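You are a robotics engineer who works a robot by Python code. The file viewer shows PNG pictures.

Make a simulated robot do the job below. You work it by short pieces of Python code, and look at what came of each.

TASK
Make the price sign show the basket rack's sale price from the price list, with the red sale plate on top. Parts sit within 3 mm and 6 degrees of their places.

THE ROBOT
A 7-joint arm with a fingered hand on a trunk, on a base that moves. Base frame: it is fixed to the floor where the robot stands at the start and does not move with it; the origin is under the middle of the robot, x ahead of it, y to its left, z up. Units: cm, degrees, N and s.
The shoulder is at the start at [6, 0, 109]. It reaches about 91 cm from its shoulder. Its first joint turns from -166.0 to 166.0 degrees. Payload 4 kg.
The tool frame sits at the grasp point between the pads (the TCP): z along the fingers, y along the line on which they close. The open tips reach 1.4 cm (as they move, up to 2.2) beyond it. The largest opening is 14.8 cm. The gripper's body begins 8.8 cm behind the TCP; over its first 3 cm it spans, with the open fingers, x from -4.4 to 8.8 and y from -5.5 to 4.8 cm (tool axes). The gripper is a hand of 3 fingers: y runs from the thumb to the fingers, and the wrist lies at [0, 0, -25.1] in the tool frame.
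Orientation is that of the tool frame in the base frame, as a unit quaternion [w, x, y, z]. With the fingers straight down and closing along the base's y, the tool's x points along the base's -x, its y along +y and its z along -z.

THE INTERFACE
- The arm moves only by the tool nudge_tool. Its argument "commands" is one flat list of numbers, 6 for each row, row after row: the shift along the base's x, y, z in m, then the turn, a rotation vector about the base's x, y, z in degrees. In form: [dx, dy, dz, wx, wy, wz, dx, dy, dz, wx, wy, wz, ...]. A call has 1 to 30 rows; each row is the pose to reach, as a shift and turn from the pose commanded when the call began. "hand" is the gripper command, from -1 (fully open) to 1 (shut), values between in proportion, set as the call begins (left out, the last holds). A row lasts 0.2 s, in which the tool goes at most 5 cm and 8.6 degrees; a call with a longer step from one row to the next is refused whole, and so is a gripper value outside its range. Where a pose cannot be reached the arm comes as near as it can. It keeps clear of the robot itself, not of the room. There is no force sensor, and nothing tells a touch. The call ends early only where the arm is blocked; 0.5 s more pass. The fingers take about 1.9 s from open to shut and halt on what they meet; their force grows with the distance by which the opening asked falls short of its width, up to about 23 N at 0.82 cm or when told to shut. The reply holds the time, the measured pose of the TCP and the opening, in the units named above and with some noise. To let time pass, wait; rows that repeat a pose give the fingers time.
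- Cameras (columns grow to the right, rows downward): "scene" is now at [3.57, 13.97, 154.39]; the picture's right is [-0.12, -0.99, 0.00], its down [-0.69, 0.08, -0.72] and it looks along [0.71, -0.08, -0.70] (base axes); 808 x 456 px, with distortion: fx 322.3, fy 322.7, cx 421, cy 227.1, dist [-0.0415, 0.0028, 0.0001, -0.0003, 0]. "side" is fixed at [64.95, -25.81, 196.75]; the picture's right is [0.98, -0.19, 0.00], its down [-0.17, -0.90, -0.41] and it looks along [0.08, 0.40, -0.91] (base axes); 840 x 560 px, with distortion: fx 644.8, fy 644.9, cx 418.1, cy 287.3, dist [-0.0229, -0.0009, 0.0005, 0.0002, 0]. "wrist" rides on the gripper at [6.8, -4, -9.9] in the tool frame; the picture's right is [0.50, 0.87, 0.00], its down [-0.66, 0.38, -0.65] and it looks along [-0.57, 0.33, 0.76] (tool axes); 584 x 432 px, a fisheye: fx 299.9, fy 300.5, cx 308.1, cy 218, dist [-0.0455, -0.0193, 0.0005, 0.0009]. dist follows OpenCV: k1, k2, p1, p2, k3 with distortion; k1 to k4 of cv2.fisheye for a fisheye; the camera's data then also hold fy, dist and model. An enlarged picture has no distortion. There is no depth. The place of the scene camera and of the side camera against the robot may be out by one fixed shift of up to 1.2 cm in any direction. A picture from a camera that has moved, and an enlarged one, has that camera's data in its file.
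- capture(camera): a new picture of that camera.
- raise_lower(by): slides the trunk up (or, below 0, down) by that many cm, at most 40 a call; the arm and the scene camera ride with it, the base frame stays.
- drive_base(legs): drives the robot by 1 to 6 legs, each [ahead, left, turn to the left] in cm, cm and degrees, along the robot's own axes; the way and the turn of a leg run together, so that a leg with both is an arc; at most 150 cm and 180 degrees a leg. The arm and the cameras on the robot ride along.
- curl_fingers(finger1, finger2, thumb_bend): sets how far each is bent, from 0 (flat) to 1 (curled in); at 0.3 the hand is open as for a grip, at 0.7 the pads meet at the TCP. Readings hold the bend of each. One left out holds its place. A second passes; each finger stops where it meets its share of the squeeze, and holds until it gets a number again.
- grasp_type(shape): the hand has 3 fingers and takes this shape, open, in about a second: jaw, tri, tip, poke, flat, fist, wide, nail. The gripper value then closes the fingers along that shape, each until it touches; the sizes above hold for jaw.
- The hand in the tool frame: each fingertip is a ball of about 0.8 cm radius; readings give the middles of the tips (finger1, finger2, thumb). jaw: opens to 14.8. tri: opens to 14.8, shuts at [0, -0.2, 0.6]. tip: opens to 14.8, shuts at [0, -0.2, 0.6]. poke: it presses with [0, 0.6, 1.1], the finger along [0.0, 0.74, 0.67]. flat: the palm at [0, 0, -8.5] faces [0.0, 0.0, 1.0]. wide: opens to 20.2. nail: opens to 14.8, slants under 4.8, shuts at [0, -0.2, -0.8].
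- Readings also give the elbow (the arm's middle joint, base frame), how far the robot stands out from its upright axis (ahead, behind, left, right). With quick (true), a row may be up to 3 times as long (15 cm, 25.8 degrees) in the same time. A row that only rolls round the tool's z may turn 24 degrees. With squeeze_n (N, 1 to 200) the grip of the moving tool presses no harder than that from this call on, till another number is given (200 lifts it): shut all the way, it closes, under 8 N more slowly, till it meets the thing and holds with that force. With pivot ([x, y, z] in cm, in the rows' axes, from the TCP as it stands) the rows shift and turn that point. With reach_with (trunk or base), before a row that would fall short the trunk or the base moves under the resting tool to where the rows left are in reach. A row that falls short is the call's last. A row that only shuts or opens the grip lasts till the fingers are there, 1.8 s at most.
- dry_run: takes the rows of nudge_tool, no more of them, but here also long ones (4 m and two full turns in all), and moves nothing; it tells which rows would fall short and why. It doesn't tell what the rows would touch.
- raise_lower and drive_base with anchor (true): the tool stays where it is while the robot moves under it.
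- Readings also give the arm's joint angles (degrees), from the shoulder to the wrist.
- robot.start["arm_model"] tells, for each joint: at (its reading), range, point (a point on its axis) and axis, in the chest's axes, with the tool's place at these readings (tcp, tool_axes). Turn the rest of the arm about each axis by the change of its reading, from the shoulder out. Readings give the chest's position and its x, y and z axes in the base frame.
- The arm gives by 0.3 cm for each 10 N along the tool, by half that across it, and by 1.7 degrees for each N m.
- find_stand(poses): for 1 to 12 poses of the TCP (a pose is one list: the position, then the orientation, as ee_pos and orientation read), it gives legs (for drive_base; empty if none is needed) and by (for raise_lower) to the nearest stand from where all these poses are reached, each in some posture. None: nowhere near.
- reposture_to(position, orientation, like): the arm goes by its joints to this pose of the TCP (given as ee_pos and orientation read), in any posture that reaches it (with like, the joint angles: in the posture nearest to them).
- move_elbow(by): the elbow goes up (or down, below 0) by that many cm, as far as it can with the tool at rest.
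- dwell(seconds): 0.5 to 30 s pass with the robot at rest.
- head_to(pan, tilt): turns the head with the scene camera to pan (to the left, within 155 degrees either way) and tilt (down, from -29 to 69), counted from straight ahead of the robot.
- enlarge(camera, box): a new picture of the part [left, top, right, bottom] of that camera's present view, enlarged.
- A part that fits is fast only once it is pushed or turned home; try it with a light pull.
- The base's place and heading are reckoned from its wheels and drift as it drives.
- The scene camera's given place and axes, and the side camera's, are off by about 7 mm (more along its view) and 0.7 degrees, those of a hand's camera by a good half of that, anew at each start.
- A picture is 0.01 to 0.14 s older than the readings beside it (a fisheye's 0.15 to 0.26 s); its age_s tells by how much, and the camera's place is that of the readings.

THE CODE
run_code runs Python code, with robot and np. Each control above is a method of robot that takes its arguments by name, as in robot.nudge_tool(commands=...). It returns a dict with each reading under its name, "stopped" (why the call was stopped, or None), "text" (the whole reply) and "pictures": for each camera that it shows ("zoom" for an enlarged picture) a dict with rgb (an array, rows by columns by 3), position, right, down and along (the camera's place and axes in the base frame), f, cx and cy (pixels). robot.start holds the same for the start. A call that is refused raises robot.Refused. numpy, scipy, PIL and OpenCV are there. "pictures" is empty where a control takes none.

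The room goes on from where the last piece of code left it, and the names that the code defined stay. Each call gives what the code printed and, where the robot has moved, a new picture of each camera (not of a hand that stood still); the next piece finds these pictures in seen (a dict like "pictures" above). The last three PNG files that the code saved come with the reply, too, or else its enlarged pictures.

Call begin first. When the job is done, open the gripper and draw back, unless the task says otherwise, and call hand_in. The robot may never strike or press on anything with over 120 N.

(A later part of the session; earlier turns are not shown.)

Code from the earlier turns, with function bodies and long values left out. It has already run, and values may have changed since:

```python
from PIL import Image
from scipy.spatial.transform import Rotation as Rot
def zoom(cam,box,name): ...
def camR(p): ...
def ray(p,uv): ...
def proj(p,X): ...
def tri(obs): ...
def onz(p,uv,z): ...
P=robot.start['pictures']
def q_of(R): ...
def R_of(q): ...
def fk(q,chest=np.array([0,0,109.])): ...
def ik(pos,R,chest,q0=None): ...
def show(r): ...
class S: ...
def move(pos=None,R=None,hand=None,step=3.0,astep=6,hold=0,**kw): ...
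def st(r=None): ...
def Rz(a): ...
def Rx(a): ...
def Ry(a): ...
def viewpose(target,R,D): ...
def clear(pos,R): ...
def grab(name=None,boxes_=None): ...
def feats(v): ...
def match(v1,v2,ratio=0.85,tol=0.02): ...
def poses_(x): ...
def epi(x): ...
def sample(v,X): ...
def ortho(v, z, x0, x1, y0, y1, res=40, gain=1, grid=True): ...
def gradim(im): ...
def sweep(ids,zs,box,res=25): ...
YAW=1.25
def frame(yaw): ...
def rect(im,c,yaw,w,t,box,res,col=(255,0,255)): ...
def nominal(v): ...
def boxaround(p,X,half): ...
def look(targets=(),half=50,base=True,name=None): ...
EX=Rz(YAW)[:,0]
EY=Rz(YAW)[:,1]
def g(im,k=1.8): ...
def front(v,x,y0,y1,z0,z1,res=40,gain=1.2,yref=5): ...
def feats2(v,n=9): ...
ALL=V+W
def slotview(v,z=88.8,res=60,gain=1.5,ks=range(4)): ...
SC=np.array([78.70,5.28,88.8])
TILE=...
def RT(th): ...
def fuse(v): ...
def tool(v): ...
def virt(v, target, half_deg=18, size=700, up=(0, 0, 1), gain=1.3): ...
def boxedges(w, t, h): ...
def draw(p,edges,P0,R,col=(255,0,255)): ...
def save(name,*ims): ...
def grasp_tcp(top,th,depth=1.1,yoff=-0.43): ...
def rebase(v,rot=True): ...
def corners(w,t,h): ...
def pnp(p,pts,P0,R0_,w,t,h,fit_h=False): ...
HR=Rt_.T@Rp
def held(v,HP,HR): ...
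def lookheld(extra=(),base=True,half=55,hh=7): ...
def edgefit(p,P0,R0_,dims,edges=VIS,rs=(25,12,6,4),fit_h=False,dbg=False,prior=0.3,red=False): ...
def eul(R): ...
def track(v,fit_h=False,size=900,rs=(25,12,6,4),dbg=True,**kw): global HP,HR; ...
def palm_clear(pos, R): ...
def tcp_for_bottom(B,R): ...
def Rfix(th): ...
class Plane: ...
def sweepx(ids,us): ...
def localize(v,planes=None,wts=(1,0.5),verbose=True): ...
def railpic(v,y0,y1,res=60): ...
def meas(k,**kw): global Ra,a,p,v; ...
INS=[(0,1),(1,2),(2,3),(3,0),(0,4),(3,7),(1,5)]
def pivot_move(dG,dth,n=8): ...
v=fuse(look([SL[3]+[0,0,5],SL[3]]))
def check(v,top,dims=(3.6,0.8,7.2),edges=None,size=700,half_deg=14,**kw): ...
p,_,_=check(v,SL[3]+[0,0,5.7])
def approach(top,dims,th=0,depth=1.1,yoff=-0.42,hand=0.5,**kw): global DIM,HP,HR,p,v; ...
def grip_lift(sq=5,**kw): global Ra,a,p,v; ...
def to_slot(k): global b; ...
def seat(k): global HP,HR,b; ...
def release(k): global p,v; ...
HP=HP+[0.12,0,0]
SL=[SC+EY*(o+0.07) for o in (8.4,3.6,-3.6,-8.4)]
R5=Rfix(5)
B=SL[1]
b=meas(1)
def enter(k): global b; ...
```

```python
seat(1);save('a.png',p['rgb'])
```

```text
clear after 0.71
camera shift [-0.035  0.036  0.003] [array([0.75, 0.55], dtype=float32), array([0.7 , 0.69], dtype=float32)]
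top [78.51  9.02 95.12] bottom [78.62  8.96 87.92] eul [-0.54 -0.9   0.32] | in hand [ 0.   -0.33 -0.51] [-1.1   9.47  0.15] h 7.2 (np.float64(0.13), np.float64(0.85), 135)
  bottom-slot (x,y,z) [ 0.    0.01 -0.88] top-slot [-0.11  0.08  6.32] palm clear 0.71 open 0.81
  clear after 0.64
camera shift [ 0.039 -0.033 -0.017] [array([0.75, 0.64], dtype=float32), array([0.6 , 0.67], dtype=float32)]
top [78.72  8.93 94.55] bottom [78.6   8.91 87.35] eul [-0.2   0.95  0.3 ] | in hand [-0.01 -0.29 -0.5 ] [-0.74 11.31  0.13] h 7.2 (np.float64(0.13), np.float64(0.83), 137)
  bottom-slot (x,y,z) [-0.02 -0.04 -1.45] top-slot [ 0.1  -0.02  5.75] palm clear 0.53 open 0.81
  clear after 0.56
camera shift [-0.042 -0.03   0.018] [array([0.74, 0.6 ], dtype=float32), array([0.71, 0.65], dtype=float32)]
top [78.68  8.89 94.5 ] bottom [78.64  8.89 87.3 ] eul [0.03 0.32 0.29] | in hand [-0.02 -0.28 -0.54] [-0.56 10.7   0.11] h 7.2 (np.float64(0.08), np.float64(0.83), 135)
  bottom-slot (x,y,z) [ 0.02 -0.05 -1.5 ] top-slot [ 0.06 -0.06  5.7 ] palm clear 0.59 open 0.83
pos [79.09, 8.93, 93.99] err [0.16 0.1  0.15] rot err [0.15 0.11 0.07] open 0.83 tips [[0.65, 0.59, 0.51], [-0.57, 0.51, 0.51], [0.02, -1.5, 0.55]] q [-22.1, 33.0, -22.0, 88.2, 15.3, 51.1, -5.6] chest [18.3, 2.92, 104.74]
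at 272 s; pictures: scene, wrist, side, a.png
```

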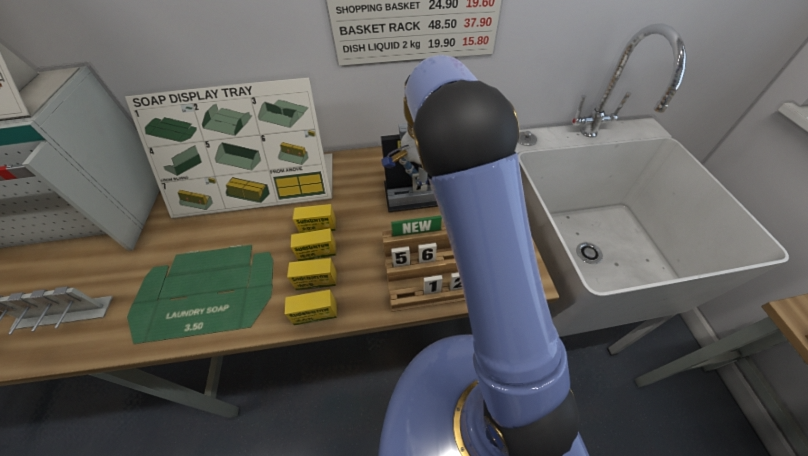

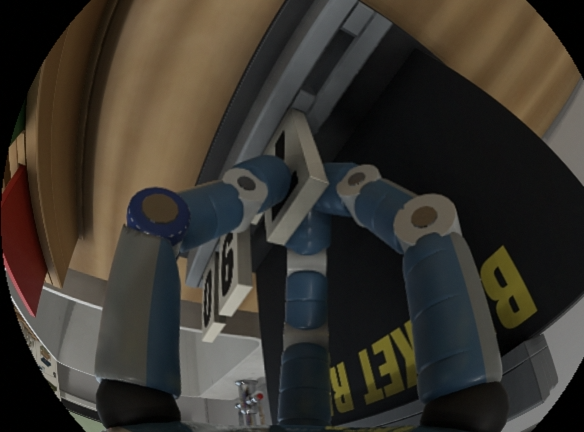

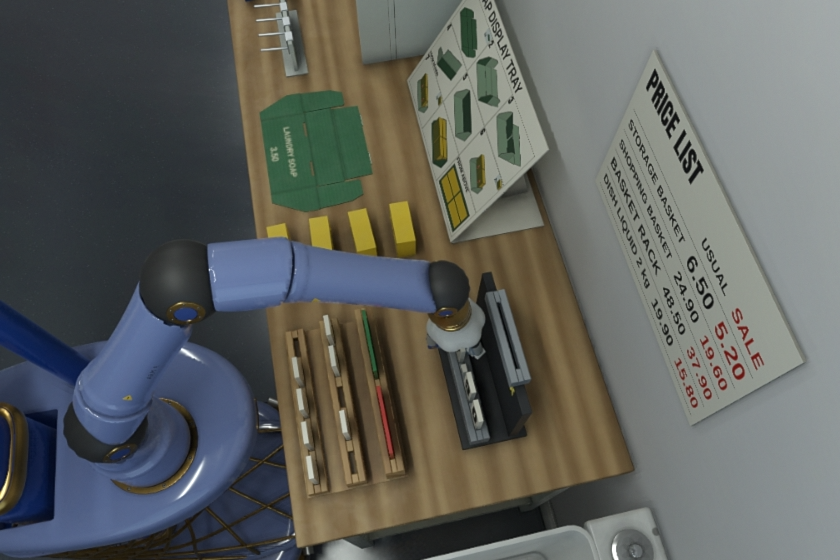

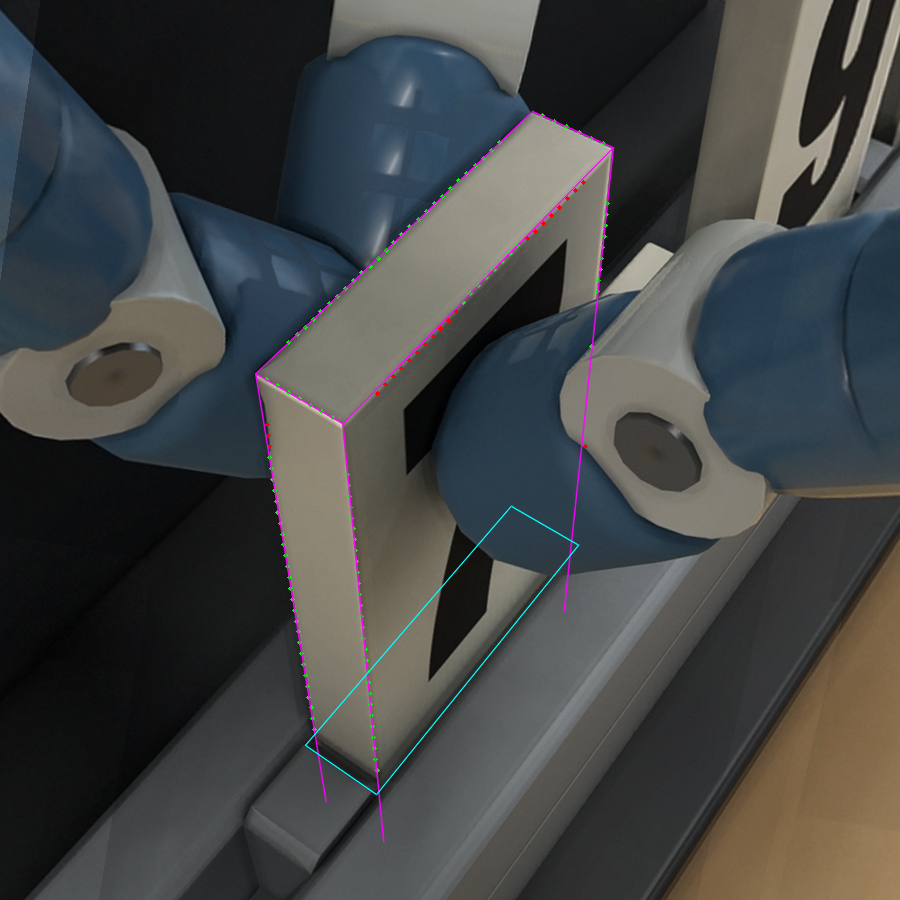

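```python
def release(k):
    global v,p
    dx=max(0,min(0.2,HP[1]+0.27))
    move(S.pos+[0,0,0.1]);move(hand=0.58,hold=6);st()
    move(S.pos+[dx,0,0.3]);move(S.pos+[0,0,2.4],step=0.6);move(S.pos+[-1.5,0,3],step=1)
    v=fuse(look([SL[k]+[0,0,5],SL[k]]));localize(v)
    p,_,_=check(v,SL[k]+[0,0,5.7],half_deg=18)
_check=check
def check(v,top,dims=(3.6,0.8,7.2),**kw):
    p,a,Ra=_check(v,top,dims,**kw)
    if np.abs(a-top).max()>0.35 or np.abs(eul(Ra)).max()>3:
        print('  fit rejected');return p,np.array(top,float),Rz(YAW)
    return p,a,Ra
release(1);save('b.png',p['rgb'])
print(ik(grasp_tcp(TILE['3'],0),RT(0),np.array(S.last['chest position'])))
approach(TILE['3'],(3.6,0.8,7.2),half_deg=18);st();save('a.png',p['rgb'])
```

```text
pos [79.14, 9.04, 93.88] err [ 0.21  0.21 -0.06] rot err [ 0.08  0.03 -0.02] open 3.21 tips [[2.14, 1.22, 0.61], [-1.96, 1.15, 0.57], [0.02, -2.35, 0.56]] q [-22.1, 33.1, -21.9, 88.3, 15.3, 50.8, -5.7] chest [18.33, 2.93, 104.74]
camera shift [-0.045  0.006 -0.073] [array([0.76, 0.74], dtype=float32), array([0.84, 0.93], dtype=float32)]
seen top [78.56  8.97 94.63] off [-0.06  0.02  0.13] eul [-0.31 -0.35  0.32] (np.float64(0.38), np.float64(0.89), 76)
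(array([  8.1,  -2.3,   0. , 139. ,  -0. ,  43.3,  -9.3]), np.float64(0.0))
seen top [50.79 -0.9  93.02] off [0.04 0.02 0.07] eul [-0.38 -0.2   0.08] (np.float64(0.07), np.float64(1.0), 78)
  tool vs wanted [0.11 0.23 3.08] rot [ 0.   -0.01 -0.1 ]
seen top [50.83 -0.9  92.97] off [0.08 0.02 0.02] eul [0.81 0.19 0.27] (np.float64(0.11), np.float64(0.98), 84)
  tool vs wanted [-0.04 -0.1   1.8 ] rot [ 0.01  0.01 -0.21]
seen top [50.78 -0.94 92.89] off [ 0.03 -0.02 -0.06] eul [-0.38 -0.11  0.06] (np.float64(0.19), np.float64(0.95), 99)
in hand [ 0.06 -0.38 -0.48]
pos [51.13, -1.0, 92.47] err [0.03 0.04 0.11] rot err [ 0.    0.   -0.12] open 3.76 tips [[2.29, 1.3, 0.68], [-2.26, 1.3, 0.59], [0.01, -2.58, 0.66]] q [-26.0, -2.8, -33.3, 138.8, -2.2, 43.5, -7.0] chest [18.32, 2.92, 104.72]
at 289 s; pictures: scene, wrist, side, b.png, a.png
```

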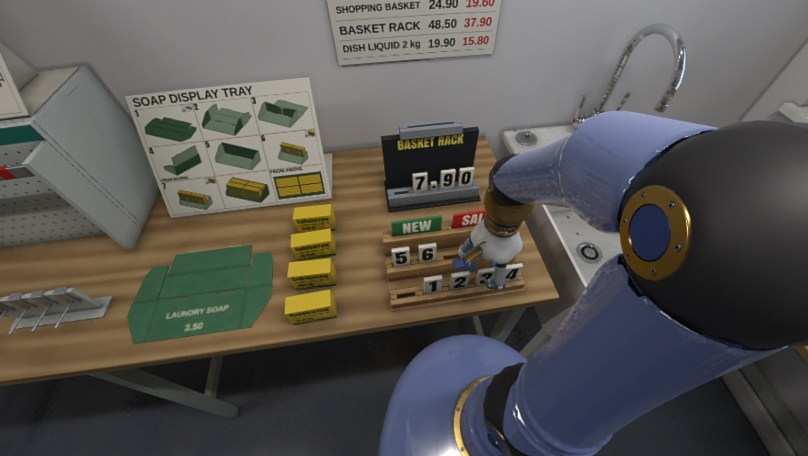

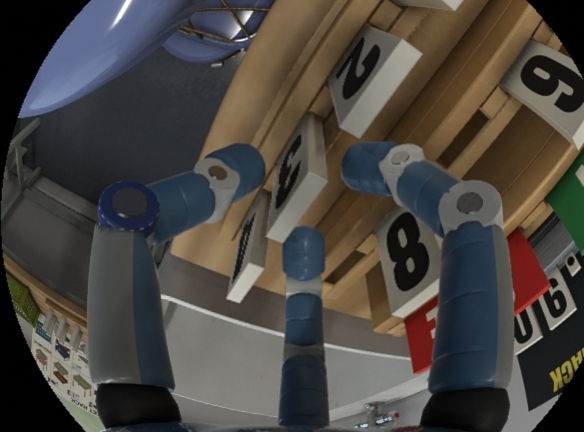

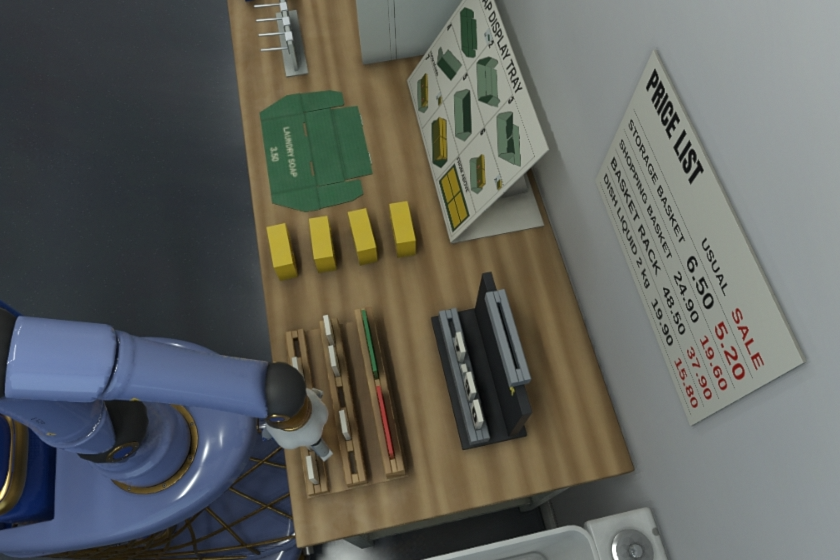

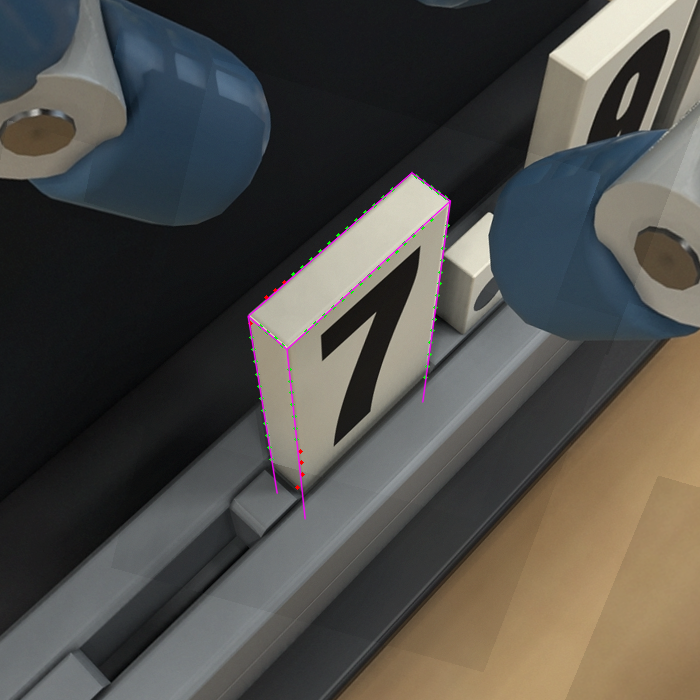

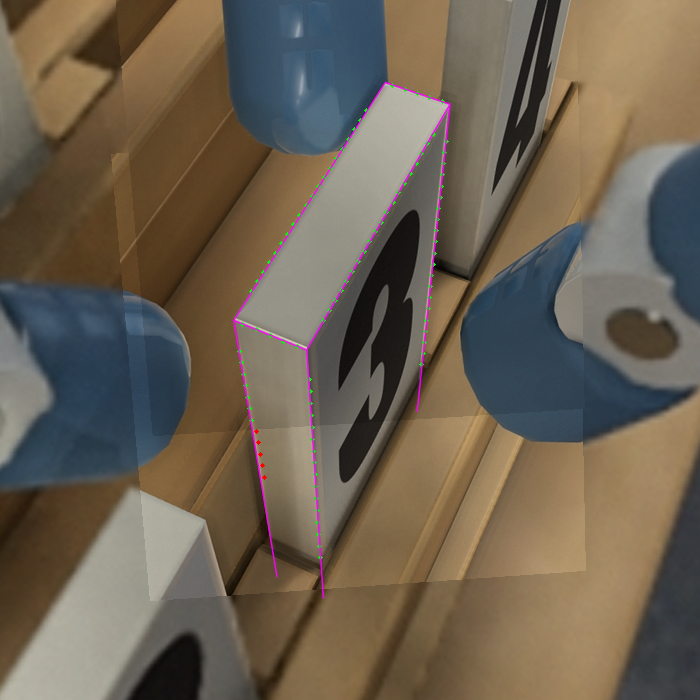

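```python
print('poster corner',onz(P['side'],(451,242),85),onz(P['side'],(543,226),85))
grip_lift();save('b.png',p['rgb'])
assert 0.6<S.last['opening']<1.2 and abs(HP[2]+0.5)<0.3
SL=[SC+EY*(o+0.04) for o in (8.4,3.6,-3.6,-8.4)]
R5=Rfix(5);B=SL[0]
move([S.pos[0],S.pos[1],106],step=1.5)
move(tcp_for_bottom(B+[-3,0,11],R5),R5,step=2)
move(tcp_for_bottom(B+[0,0,7],R5),R5,step=1.5)
move(tcp_for_bottom(B+[0,0,1.4],R5),R5,step=0.8);b=meas(0)
save('a.png',p['rgb']);save('c.png',railpic(v,4,22))
```

```text
poster corner [82.715 31.828 85.   ] [101.429  31.873  85.   ]
pos [51.13, -1.01, 92.46] err [0.03 0.03 0.1 ] rot err [ 0.    0.   -0.12] open 1.0 tips [[0.61, 0.41, 0.49], [-0.69, 0.51, 0.44], [-0.03, -1.64, 0.65]] q [-26.0, -2.8, -33.3, 138.8, -2.2, 43.5, -7.0] chest [18.32, 2.92, 104.72]
pos [51.26, -0.95, 97.66] err [0.16 0.09 0.1 ] rot err [ 0.    0.   -0.12] open 0.93 tips [[0.58, 0.45, 0.6], [-0.67, 0.49, 0.47], [-0.03, -1.64, 0.65]] q [-25.7, -9.6, -30.8, 133.8, -6.0, 54.6, -2.6] chest [18.32, 2.92, 104.72]
top [50.66 -0.93 98.16] bottom [50.95 -0.78 90.97] eul [ 1.1  -2.35  0.55] | in hand [-0.   -0.61 -0.52] [ 1.09 -2.34  0.64] h 7.2 (np.float64(0.27), np.float64(0.95), 149)
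camera shift [-0.065  0.02  -0.009] [array([0.62, 0.35], dtype=float32), array([0.8 , 0.87], dtype=float32)]
top [77.82 13.75 97.48] bottom [78.7  13.81 90.33] eul [ 0.32 -7.03 -0.17] | in hand [-0.02 -0.62 -0.54] [ 1.58 -2.27  0.56] h 7.2 (np.float64(0.41), np.float64(0.94), 150)
  bottom-slot (x,y,z) [0.19 0.09 1.53] top-slot [-0.69  0.05  8.68] palm clear 0.85 open 0.94
at 309 s; pictures: scene, wrist, side, b.png, a.png, c.png
```

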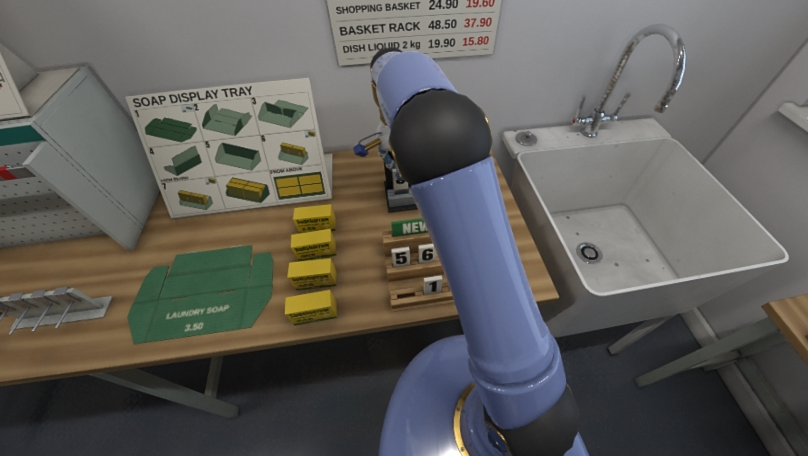

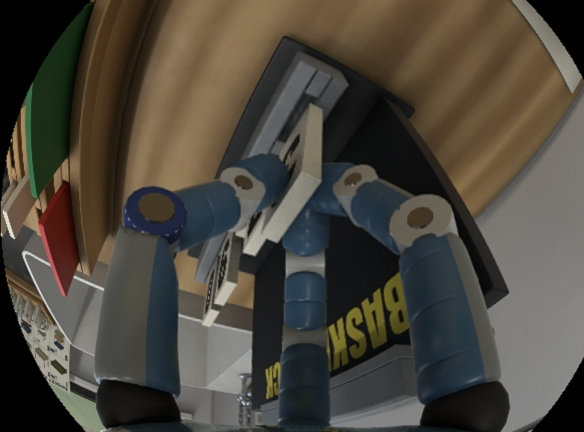

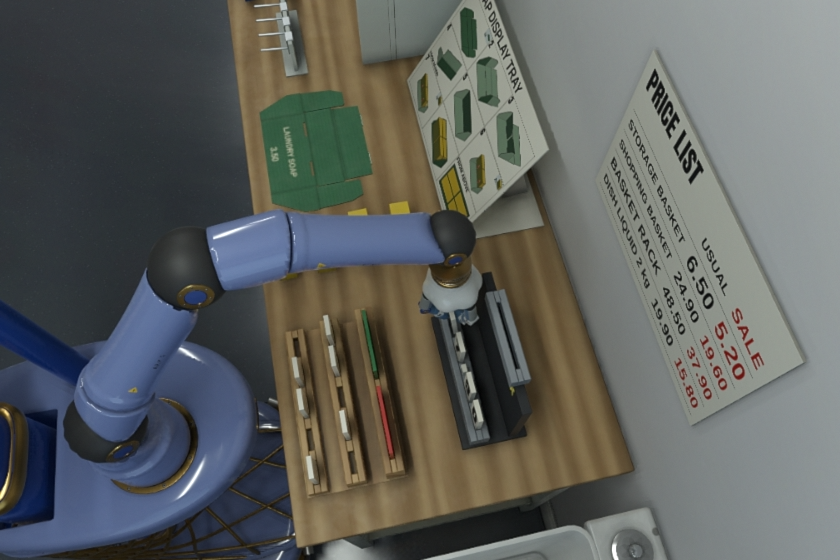

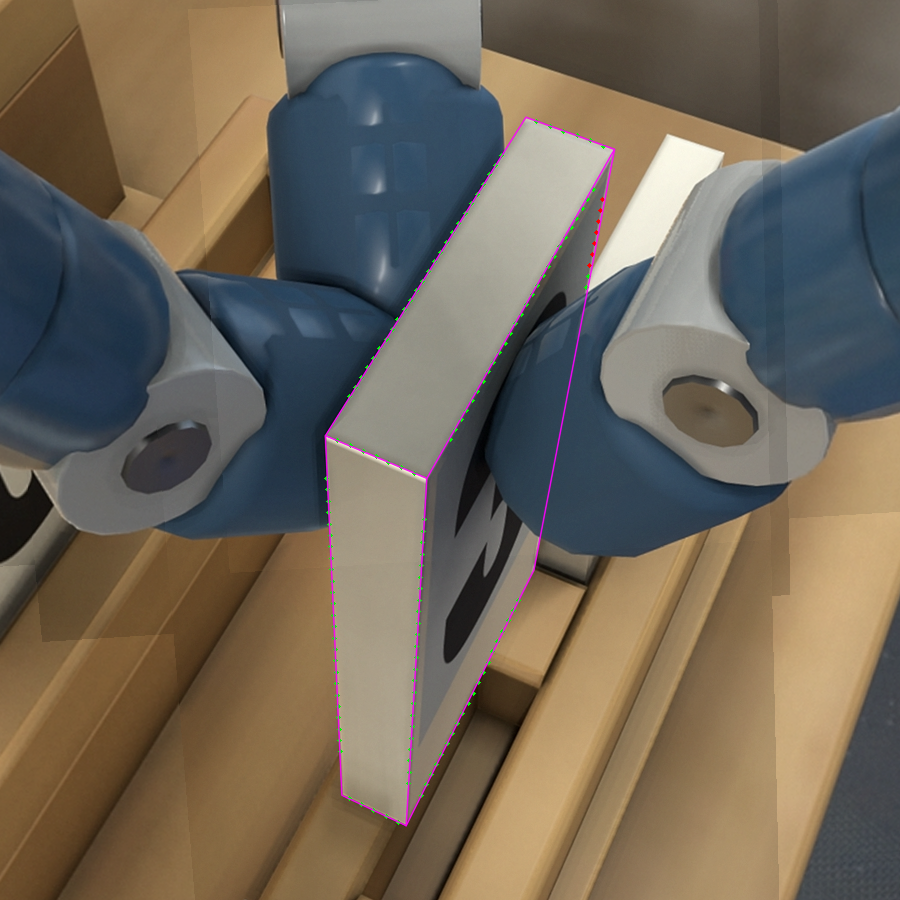

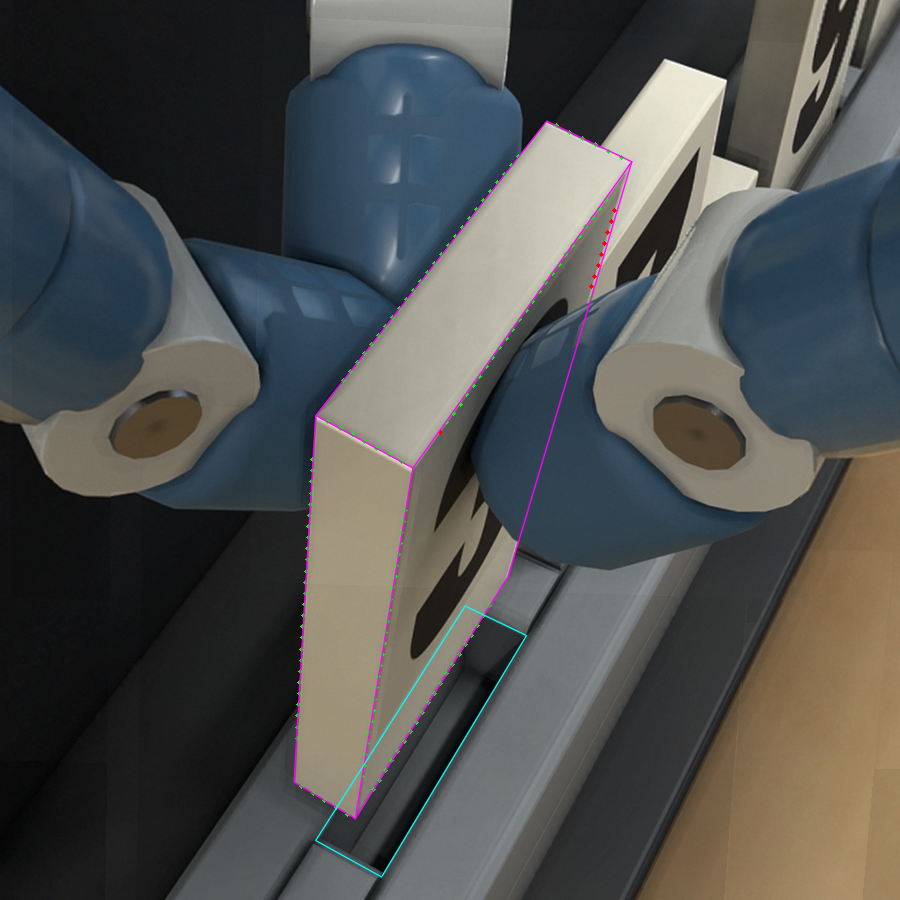

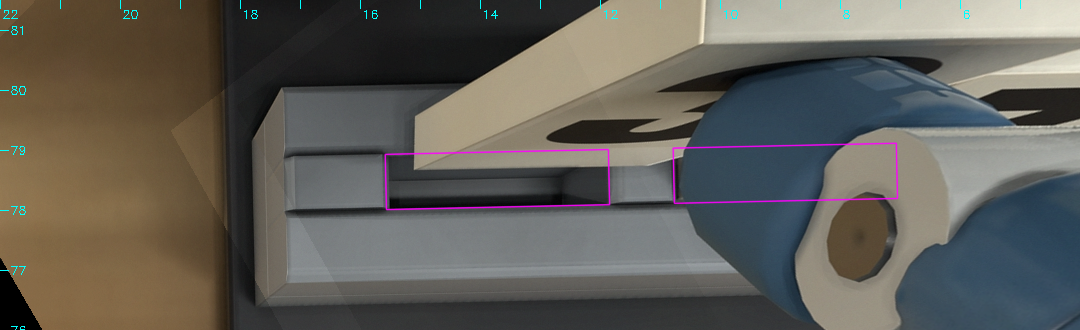

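```python
Rn=Rot.from_rotvec(-np.radians(1.0)*EY).as_matrix()@S.R
bb_=HP-HR[:,2]*7.2
move(S.pos+S.R@bb_-Rn@bb_+[-0.15,-0.06,0],Rn);b=meas(0)
enter(0);save('a.png',p['rgb'])
```

```text
camera shift [-0.062  0.032 -0.021] [array([0.6, 0.4], dtype=float32), array([0.77, 0.71], dtype=float32)]
top [77.39 13.66 97.44] bottom [78.67 13.92 90.36] eul [  1.76 -10.34   0.35] | in hand [-0.03 -0.72 -0.56] [ 2.68 -4.58  1.03] h 7.2 (np.float64(0.08), np.float64(1.0), 149)
  bottom-slot (x,y,z) [0.16 0.2  1.56] top-slot [-1.13 -0.03  8.64] palm clear 1.18 open 0.96
camera shift [-0.001  0.067  0.   ] [array([0.52, 0.31], dtype=float32), array([0.76, 0.81], dtype=float32)]
top [77.17 13.55 96.48] bottom [78.38 13.69 89.39] eul [ 0.76 -9.72  0.6 ] | in hand [-0.01 -0.69 -0.54] [ 1.75 -3.83  1.29] h 7.2 (np.float64(0.23), np.float64(0.99), 149)
  bottom-slot (x,y,z) [-0.13 -0.03  0.59] top-slot [-1.35 -0.14  7.68] palm clear 1.21 open 0.94
camera shift [-0.016 -0.013  0.039] [array([0.49, 0.36], dtype=float32), array([0.73, 0.72], dtype=float32)]
top [77.37 13.52 96.17] bottom [78.58 13.65 89.07] eul [ 0.73 -9.66  0.69] | in hand [-0.01 -0.69 -0.53] [ 1.72 -3.86  1.39] h 7.2 (np.float64(0.35), np.float64(0.93), 149)
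  bottom-slot (x,y,z) [ 0.06 -0.07  0.27] top-slot [-1.15 -0.17  7.37] palm clear 0.84 open 0.94
camera shift [-0.066 -0.01  -0.002] [array([0.56, 0.3 ], dtype=float32), array([0.67, 0.7 ], dtype=float32)]
top [77.37 13.71 95.47] bottom [78.51 13.78 88.36] eul [ 0.38 -9.14  0.04] | in hand [-0.   -0.67 -0.56] [ 1.28 -3.26  0.76] h 7.2 (np.float64(0.4), np.float64(0.93), 125)
  bottom-slot (x,y,z) [-0.01  0.07 -0.44] top-slot [-1.15  0.02  6.67] palm clear 0.7 open 0.98
pos [78.16, 13.67, 94.88] err [ 0.25  0.14 -0.03] rot err [ 0.19  0.17 -0.05] open 0.98 tips [[0.62, 0.42, 0.49], [-0.73, 0.44, 0.57], [-0.03, -1.64, 0.65]] q [-27.1, 35.4, -22.1, 82.1, 12.7, 59.4, 2.8] chest [18.25, 2.86, 104.82]
at 317 s; pictures: scene, wrist, side, a.png
```

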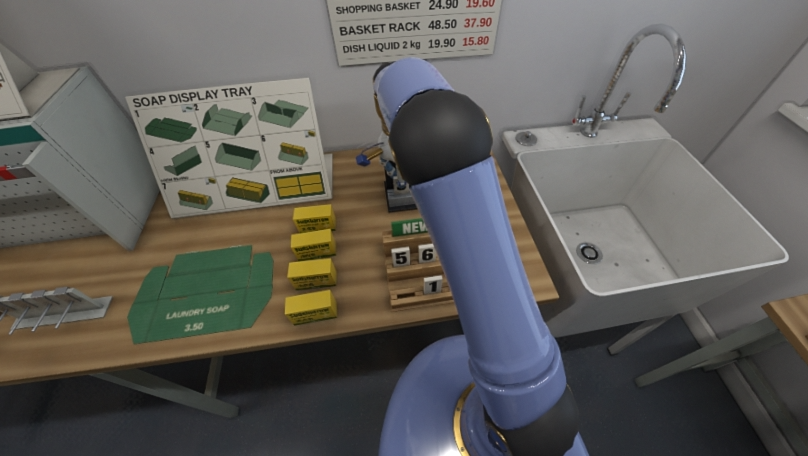

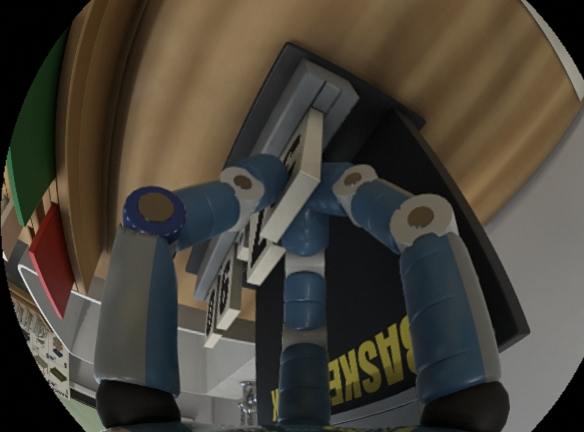

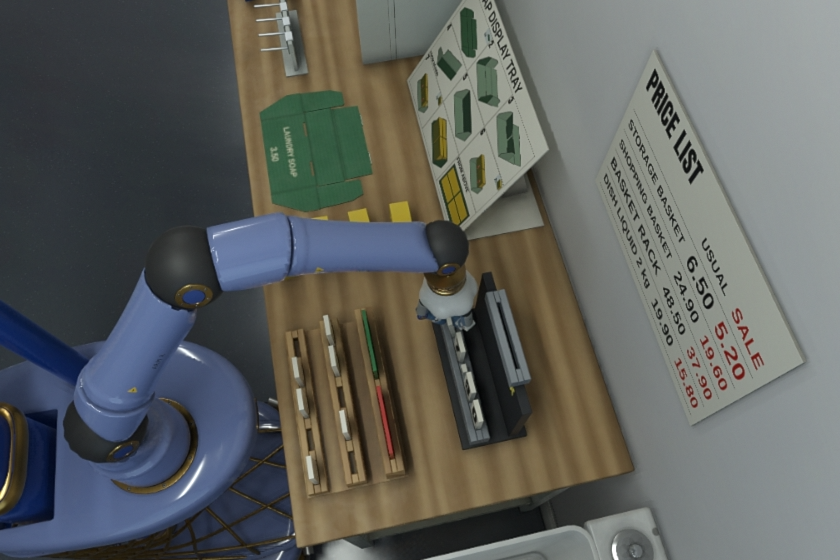

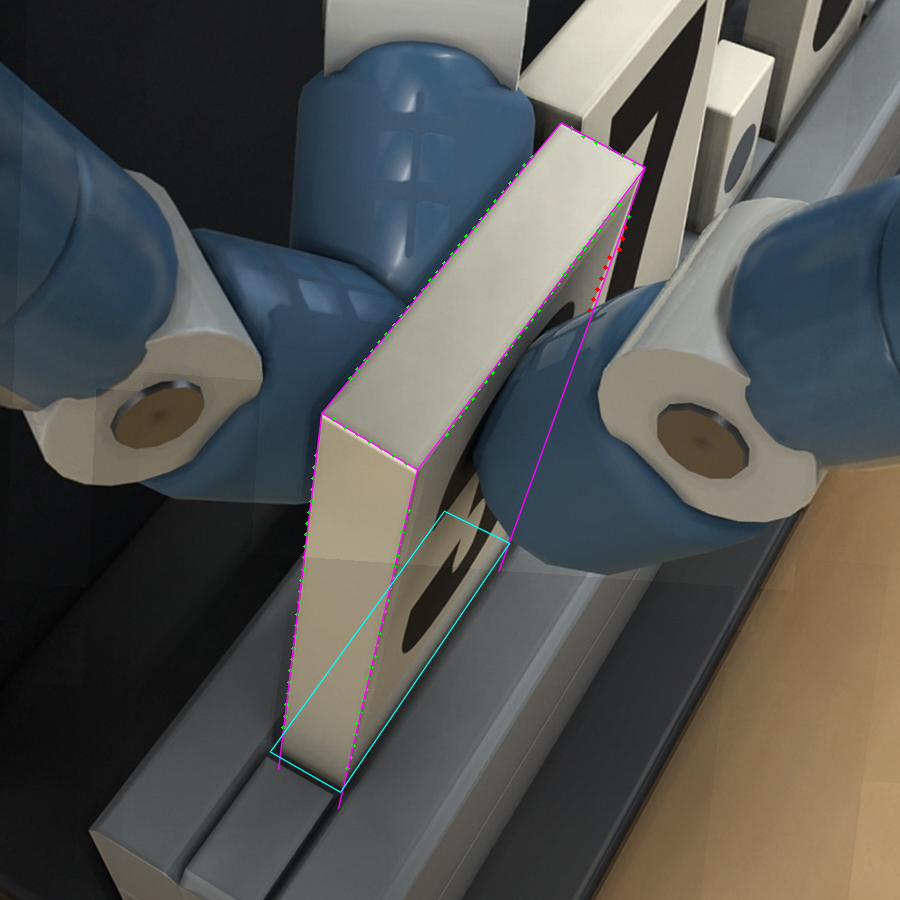

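```python
seat(0);save('a.png',p['rgb'])
```

```text
clear after 0.78
camera shift [-0.016  0.033 -0.   ] [array([0.55, 0.32], dtype=float32), array([0.61, 0.67], dtype=float32)]
top [78.44 13.7  95.22] bottom [78.5  13.79 88.02] eul [ 0.65 -0.55  0.24] | in hand [-0.   -0.35 -0.57] [ 1.97 10.9   1.26] h 7.2 (np.float64(0.07), np.float64(0.86), 140)
  bottom-slot (x,y,z) [-0.01  0.07 -0.78] top-slot [-0.08 -0.01  6.42] palm clear 0.82 open 1.02
  clear after 0.76
camera shift [-0.045 -0.02   0.038] [array([0.59, 0.34], dtype=float32), array([0.58, 0.66], dtype=float32)]
top [78.47 13.77 94.54] bottom [78.52 13.77 87.34] eul [-0.03 -0.37  0.3 ] | in hand [ 0.01 -0.35 -0.5 ] [ 1.28 11.17  1.31] h 7.2 (np.float64(0.25), np.float64(0.88), 134)
  bottom-slot (x,y,z) [ 0.01  0.05 -1.46] top-slot [-0.04  0.06  5.74] palm clear 0.81 open 0.81
  clear after 0.8
camera shift [-0.05  -0.014  0.042] [array([0.59, 0.33], dtype=float32), array([0.53, 0.54], dtype=float32)]
top [78.43 13.75 94.53] bottom [78.51 13.79 87.33] eul [ 0.31 -0.64  0.28] | in hand [ 0.01 -0.34 -0.53] [ 1.6  10.96  1.27] h 7.2 (np.float64(0.1), np.float64(0.87), 134)
  bottom-slot (x,y,z) [-0.    0.07 -1.47] top-slot [-0.08  0.03  5.73] palm clear 0.86 open 0.78
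pos [78.94, 13.74, 94.06] err [0.13 0.07 0.25] rot err [-0.14 -0.1  -0.1 ] open 0.78 tips [[0.65, 0.44, 0.61], [-0.63, 0.53, 0.52], [0.11, -1.63, 0.67]] q [-28.7, 33.7, -22.6, 87.6, 12.0, 50.1, 3.5] chest [18.23, 2.85, 104.82]
at 324 s; pictures: scene, wrist, side, a.png
```

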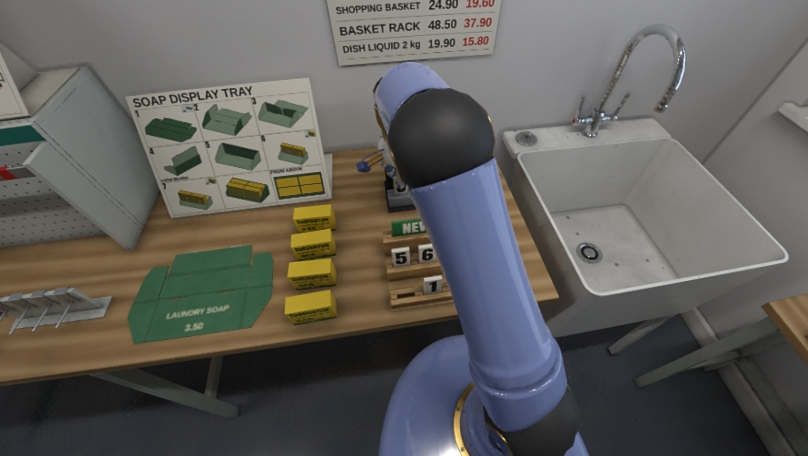

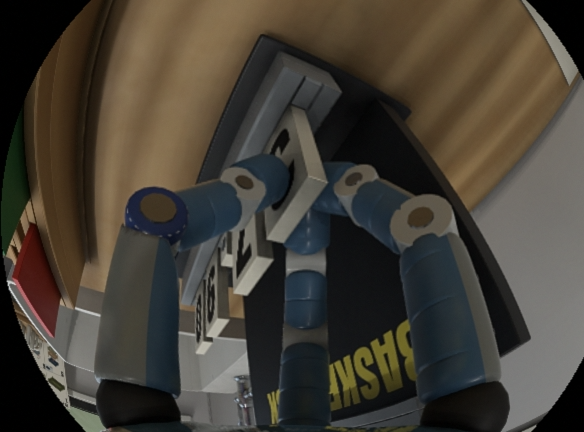

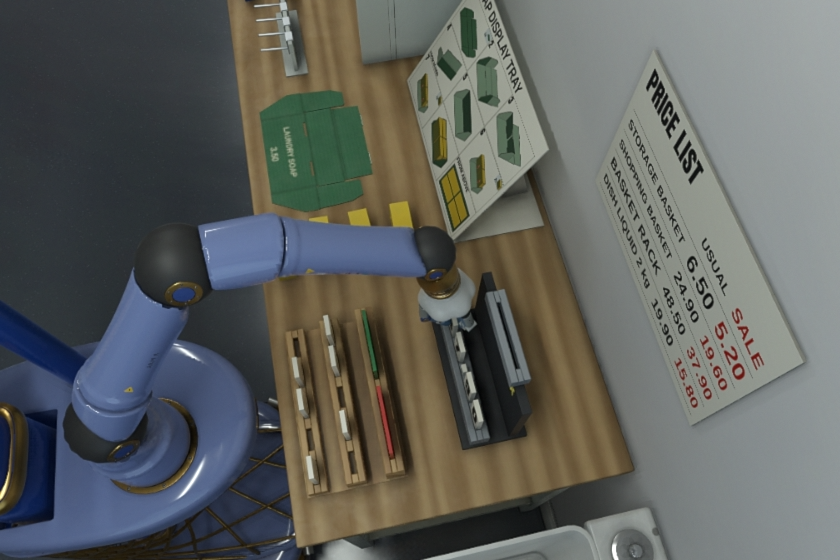

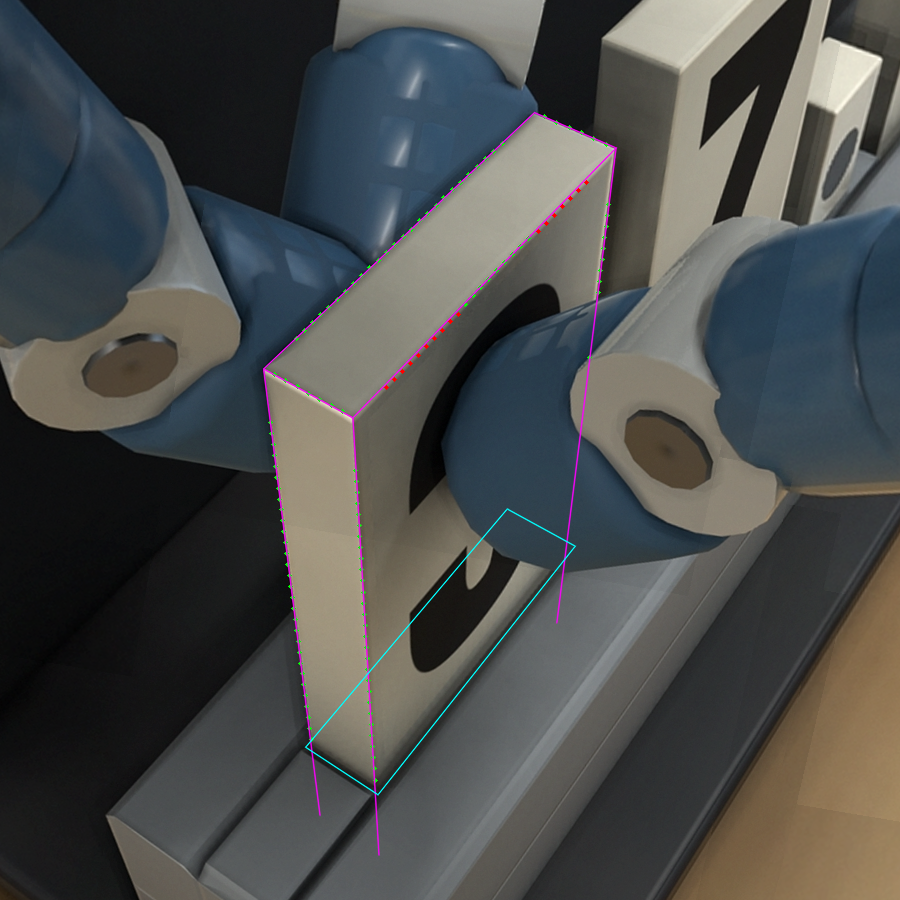

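```python
release(0);save('b.png',p['rgb'])
move([70,8,108],RT(0),hand=0.2)
r=robot.raise_lower(by=9.5,anchor=True);S.last=r;print(r['stopped']);st()
v=fuse(look(base=False));rebase(v)
ch=np.array(S.last['chest position'])
TOP=np.array([84.45,5.42,104.3])
W2=[]
for pp,R in [([80,8,112],RT(0)),([84,5.4,110],RT(0)),([84.5,0,111],RT(5)),([83,12,111],Rz(-30)@RT(0)),([82.5,5.4,114],Rz(60)@RT(0))]:
    print(ik(np.array(pp),R,ch,S.last['joint angles']))
    move(pp,R);W2.append(fuse(look([TOP+EY*5.5,TOP,TOP-EY*5.5],half=60)));st()
    localize(W2[-1])
def toppic(v,z=104.3,res=60):
    box=(82.3,86.6,-3.5,14.5);im=ortho(v,z,*box,res=res,gain=1.3);return rect(im,TOP,YAW,11.12,0.72,box,res)
Image.fromarray(np.vstack([toppic(v) for v in W2])).save('a.png')
```

```text
pos [78.95, 13.75, 93.91] err [0.14 0.08 0.  ] rot err [-0.14 -0.1  -0.1 ] open 3.03 tips [[2.01, 1.18, 0.58], [-1.99, 1.25, 0.58], [-0.04, -2.39, 0.62]] q [-28.7, 33.7, -22.6, 87.7, 12.0, 49.9, 3.5] chest [18.25, 2.86, 104.82]
camera shift [-0.017  0.078 -0.058] [array([0.6 , 0.21], dtype=float32), array([0.83, 0.91], dtype=float32)]
seen top [78.49 13.77 94.6 ] off [-0.03  0.06  0.1 ] eul [-0.42 -0.38  0.27] (np.float64(0.19), np.float64(0.95), 78)
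None
pos [70.11, 8.15, 107.98] err [ 0.11  0.15 -0.02] rot err [-0.08  0.08  0.05] open 5.78 tips [[3.26, 1.92, 0.6], [-3.2, 1.85, 0.64], [-0.05, -3.73, 0.61]] q [-26.4, 22.9, -25.3, 95.6, 10.6, 64.0, -3.4] chest [18.4, 2.83, 114.35]
(array([-5.3, 37.4, -0. , 62.2, -0. , 80.4,  4.1]), np.float64(0.0))
pos [79.92, 8.03, 112.11] err [-0.08  0.03  0.11] rot err [ 0.08 -0.08  0.05] open 5.78 tips [[3.26, 1.92, 0.6], [-3.2, 1.85, 0.64], [-0.05, -3.73, 0.61]] q [-17.9, 38.9, -23.2, 62.2, 14.5, 81.5, -4.3] chest [18.4, 2.84, 114.34]
camera shift [ 0.026 -0.082 -0.04 ] [array([0.69, 0.1 ], dtype=float32), array([0.66, 0.69], dtype=float32)]
(array([-2.5, 47. , -0. , 48.7, -0. , 84.3,  1.2]), np.float64(0.0))
pos [83.9, 5.27, 110.12] err [-0.1  -0.13  0.12] rot err [ 0.08 -0.08  0.05] open 5.78 tips [[3.26, 1.92, 0.6], [-3.2, 1.85, 0.64], [-0.05, -3.73, 0.61]] q [-11.8, 48.3, -22.1, 48.5, 16.3, 85.5, -6.1] chest [18.4, 2.83, 114.34]
camera shift [-0.064 -0.107 -0.143] [array([0.54, 0.3 ], dtype=float32), array([-0.,  0.], dtype=float32)]
(array([ 2.9, 42.6,  0.2, 55.1,  0.2, 77.3, -4.1]), np.float64(0.0))
pos [84.4, -0.27, 111.15] err [-0.1  -0.27  0.15] rot err [ 0.11 -0.19  0.05] open 5.8 tips [[3.26, 1.92, 0.6], [-3.2, 1.85, 0.64], [-0.05, -3.73, 0.61]] q [-7.5, 43.9, -22.1, 54.8, 16.5, 78.8, -12.1] chest [18.4, 2.83, 114.34]
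camera shift [-0.056  0.044  0.129] [array([0.6 , 0.24], dtype=float32), array([ 0.03, -0.02], dtype=float32)]
(array([-8.9, 46.1, -0. , 48.6, -0. , 85.3, 37.7]), np.float64(0.0))
pos [82.94, 11.77, 110.96] err [-0.06 -0.23 -0.04] rot err [-0.06  0.1   0.09] open 5.8 tips [[3.26, 1.92, 0.6], [-3.2, 1.85, 0.64], [-0.05, -3.73, 0.61]] q [-19.7, 47.9, -25.9, 48.6, 18.9, 86.7, 29.1] chest [18.4, 2.84, 114.34]
camera shift [0.001 0.042 0.025] [array([0.43, 0.15], dtype=float32), array([0.05, 0.13], dtype=float32)]
(array([ -2.5,  43.2,  -0. ,  48.5,  -0. ,  88.3, -58.7]), np.float64(0.0))
pos [82.38, 5.14, 113.96] err [-0.12 -0.26 -0.04] rot err [-0.05  0.25 -0.32] open 5.8 tips [[3.26, 1.92, 0.6], [-3.2, 1.85, 0.64], [-0.05, -3.73, 0.61]] q [-7.7, 43.9, -11.8, 47.8, 8.1, 89.1, -62.2] chest [18.4, 2.83, 114.31]
camera shift [ 0.108 -0.008 -0.086] [array([ 0.79, -0.09], dtype=float32), array([0.65, 0.72], dtype=float32)]
at 349 s; pictures: scene, wrist, side, b.png, a.png
```

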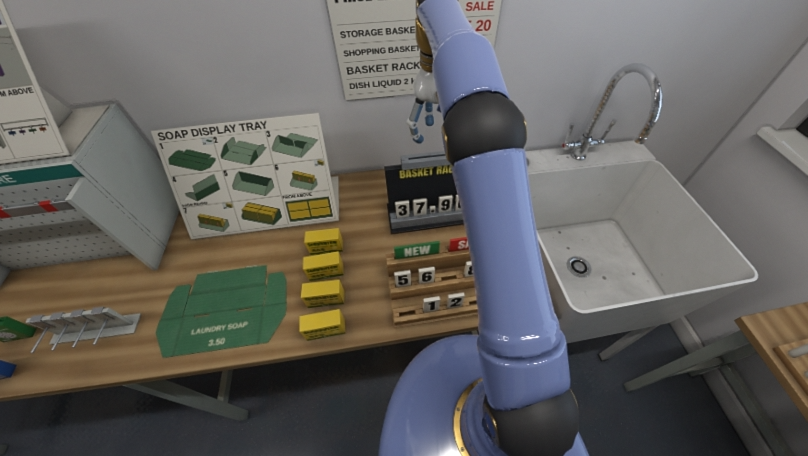

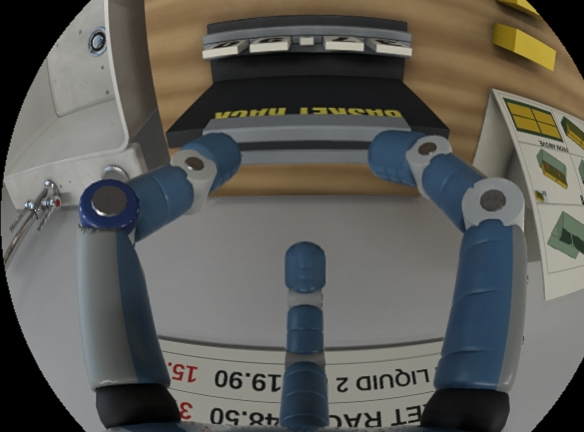

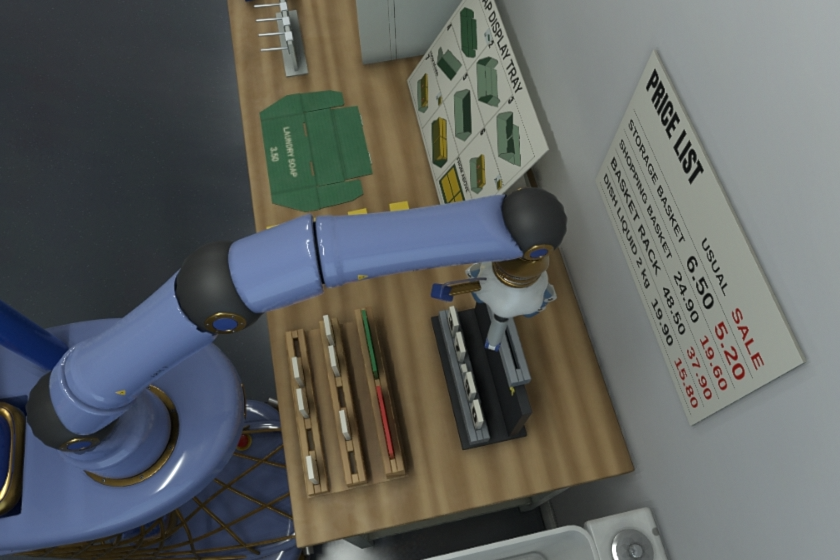

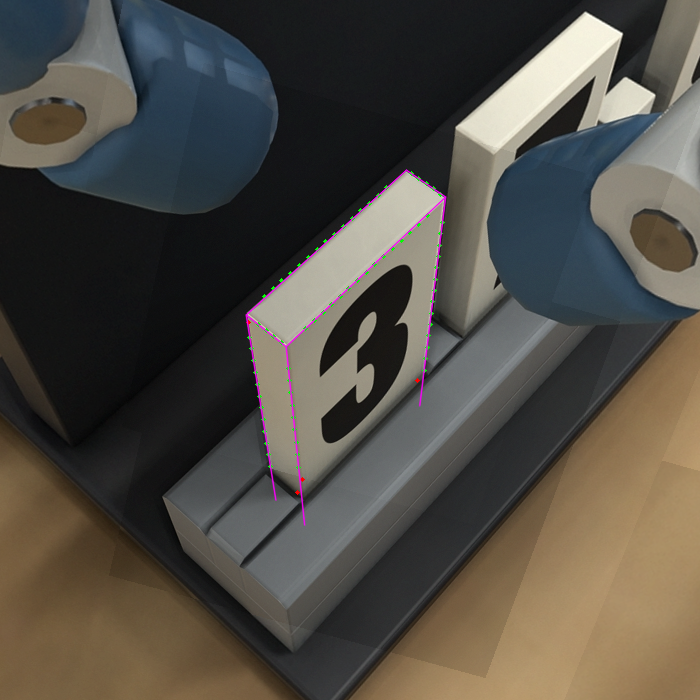

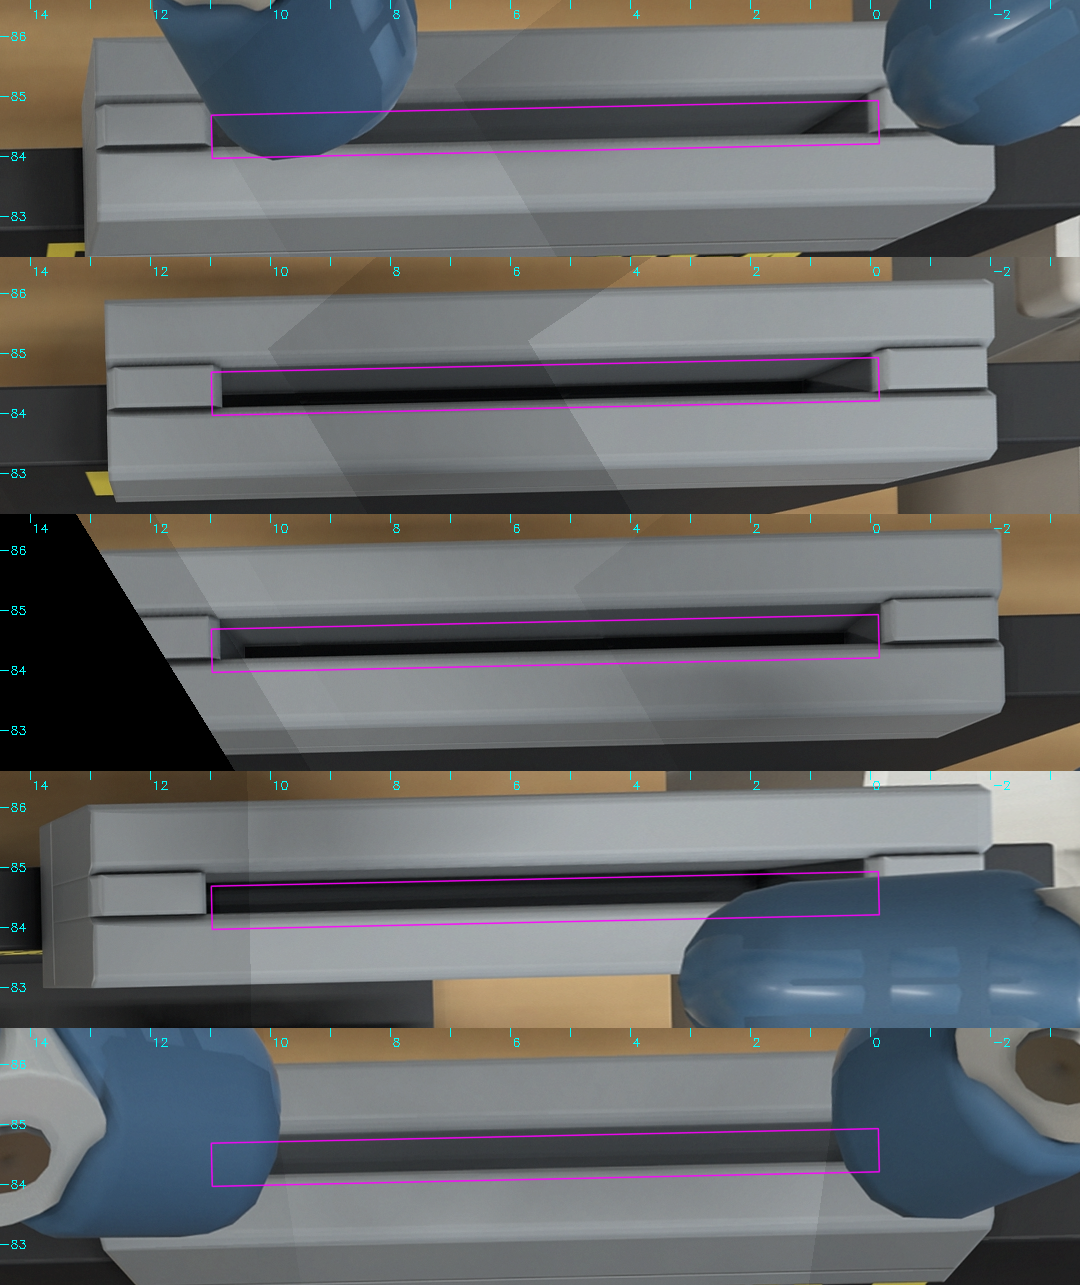

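```python
for v in W2: fuse(nominal(v))
refv=[ALL[i] for i in (9,10,11,14,15,16,17,18)]+W2[:4]
TOP=np.array([84.6,5.42,104.3])
def sweepv(vs,zs,box,res=30):
    out=[]
    for z in zs:
        G=[gradim(ortho(v,z,*box,res=res,grid=False)).ravel() for v in vs];out.append(np.corrcoef(G).mean())
    return zs[int(np.argmax(out))].round(2)
print(sweepv([ALL[i] for i in (9,10,11,14,15,17)]+[W2[1],W2[3]],np.arange(103.9,104.9,0.04),(83.8,85.4,10.4,12.7)))
HOLD=Plane(TOP,EX,EY,(-1.9,1.9),(-8,8),refv)
for it in range(2):
    for v in W2[:4]: localize(v,planes=(HOLD,),wts=(1,))
    HOLD=Plane(TOP,EX,EY,(-1.9,1.9),(-8,8),refv if it==0 else W2[:4]+[ALL[15],ALL[17]])
Image.fromarray(np.vstack([toppic(v) for v in W2[:4]+[ALL[11]]])).save('a.png')
```

```text
104.22
camera shift [ 0.129 -0.288 -0.26 ] [array([0.89, 0.77], dtype=float32)]
camera shift [-0.036  0.069  0.003] [array([0.73, 0.7 ], dtype=float32)]
camera shift [-0.037  0.166 -0.   ] [array([0.74, 0.8 ], dtype=float32)]
camera shift [-0.033 -0.001  0.   ] [array([0.77, 0.53], dtype=float32)]
camera shift [ 0.  0. -0.] [array([0.88, 0.78], dtype=float32)]
camera shift [0. 0. 0.] [array([0.75, 0.75], dtype=float32)]
camera shift [-0.033 -0.001 -0.   ] [array([0.81, 0.84], dtype=float32)]
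camera shift [-0.003  0.015  0.036] [array([0.77, 0.52], dtype=float32)]
at 349 s; pictures: a.png
```

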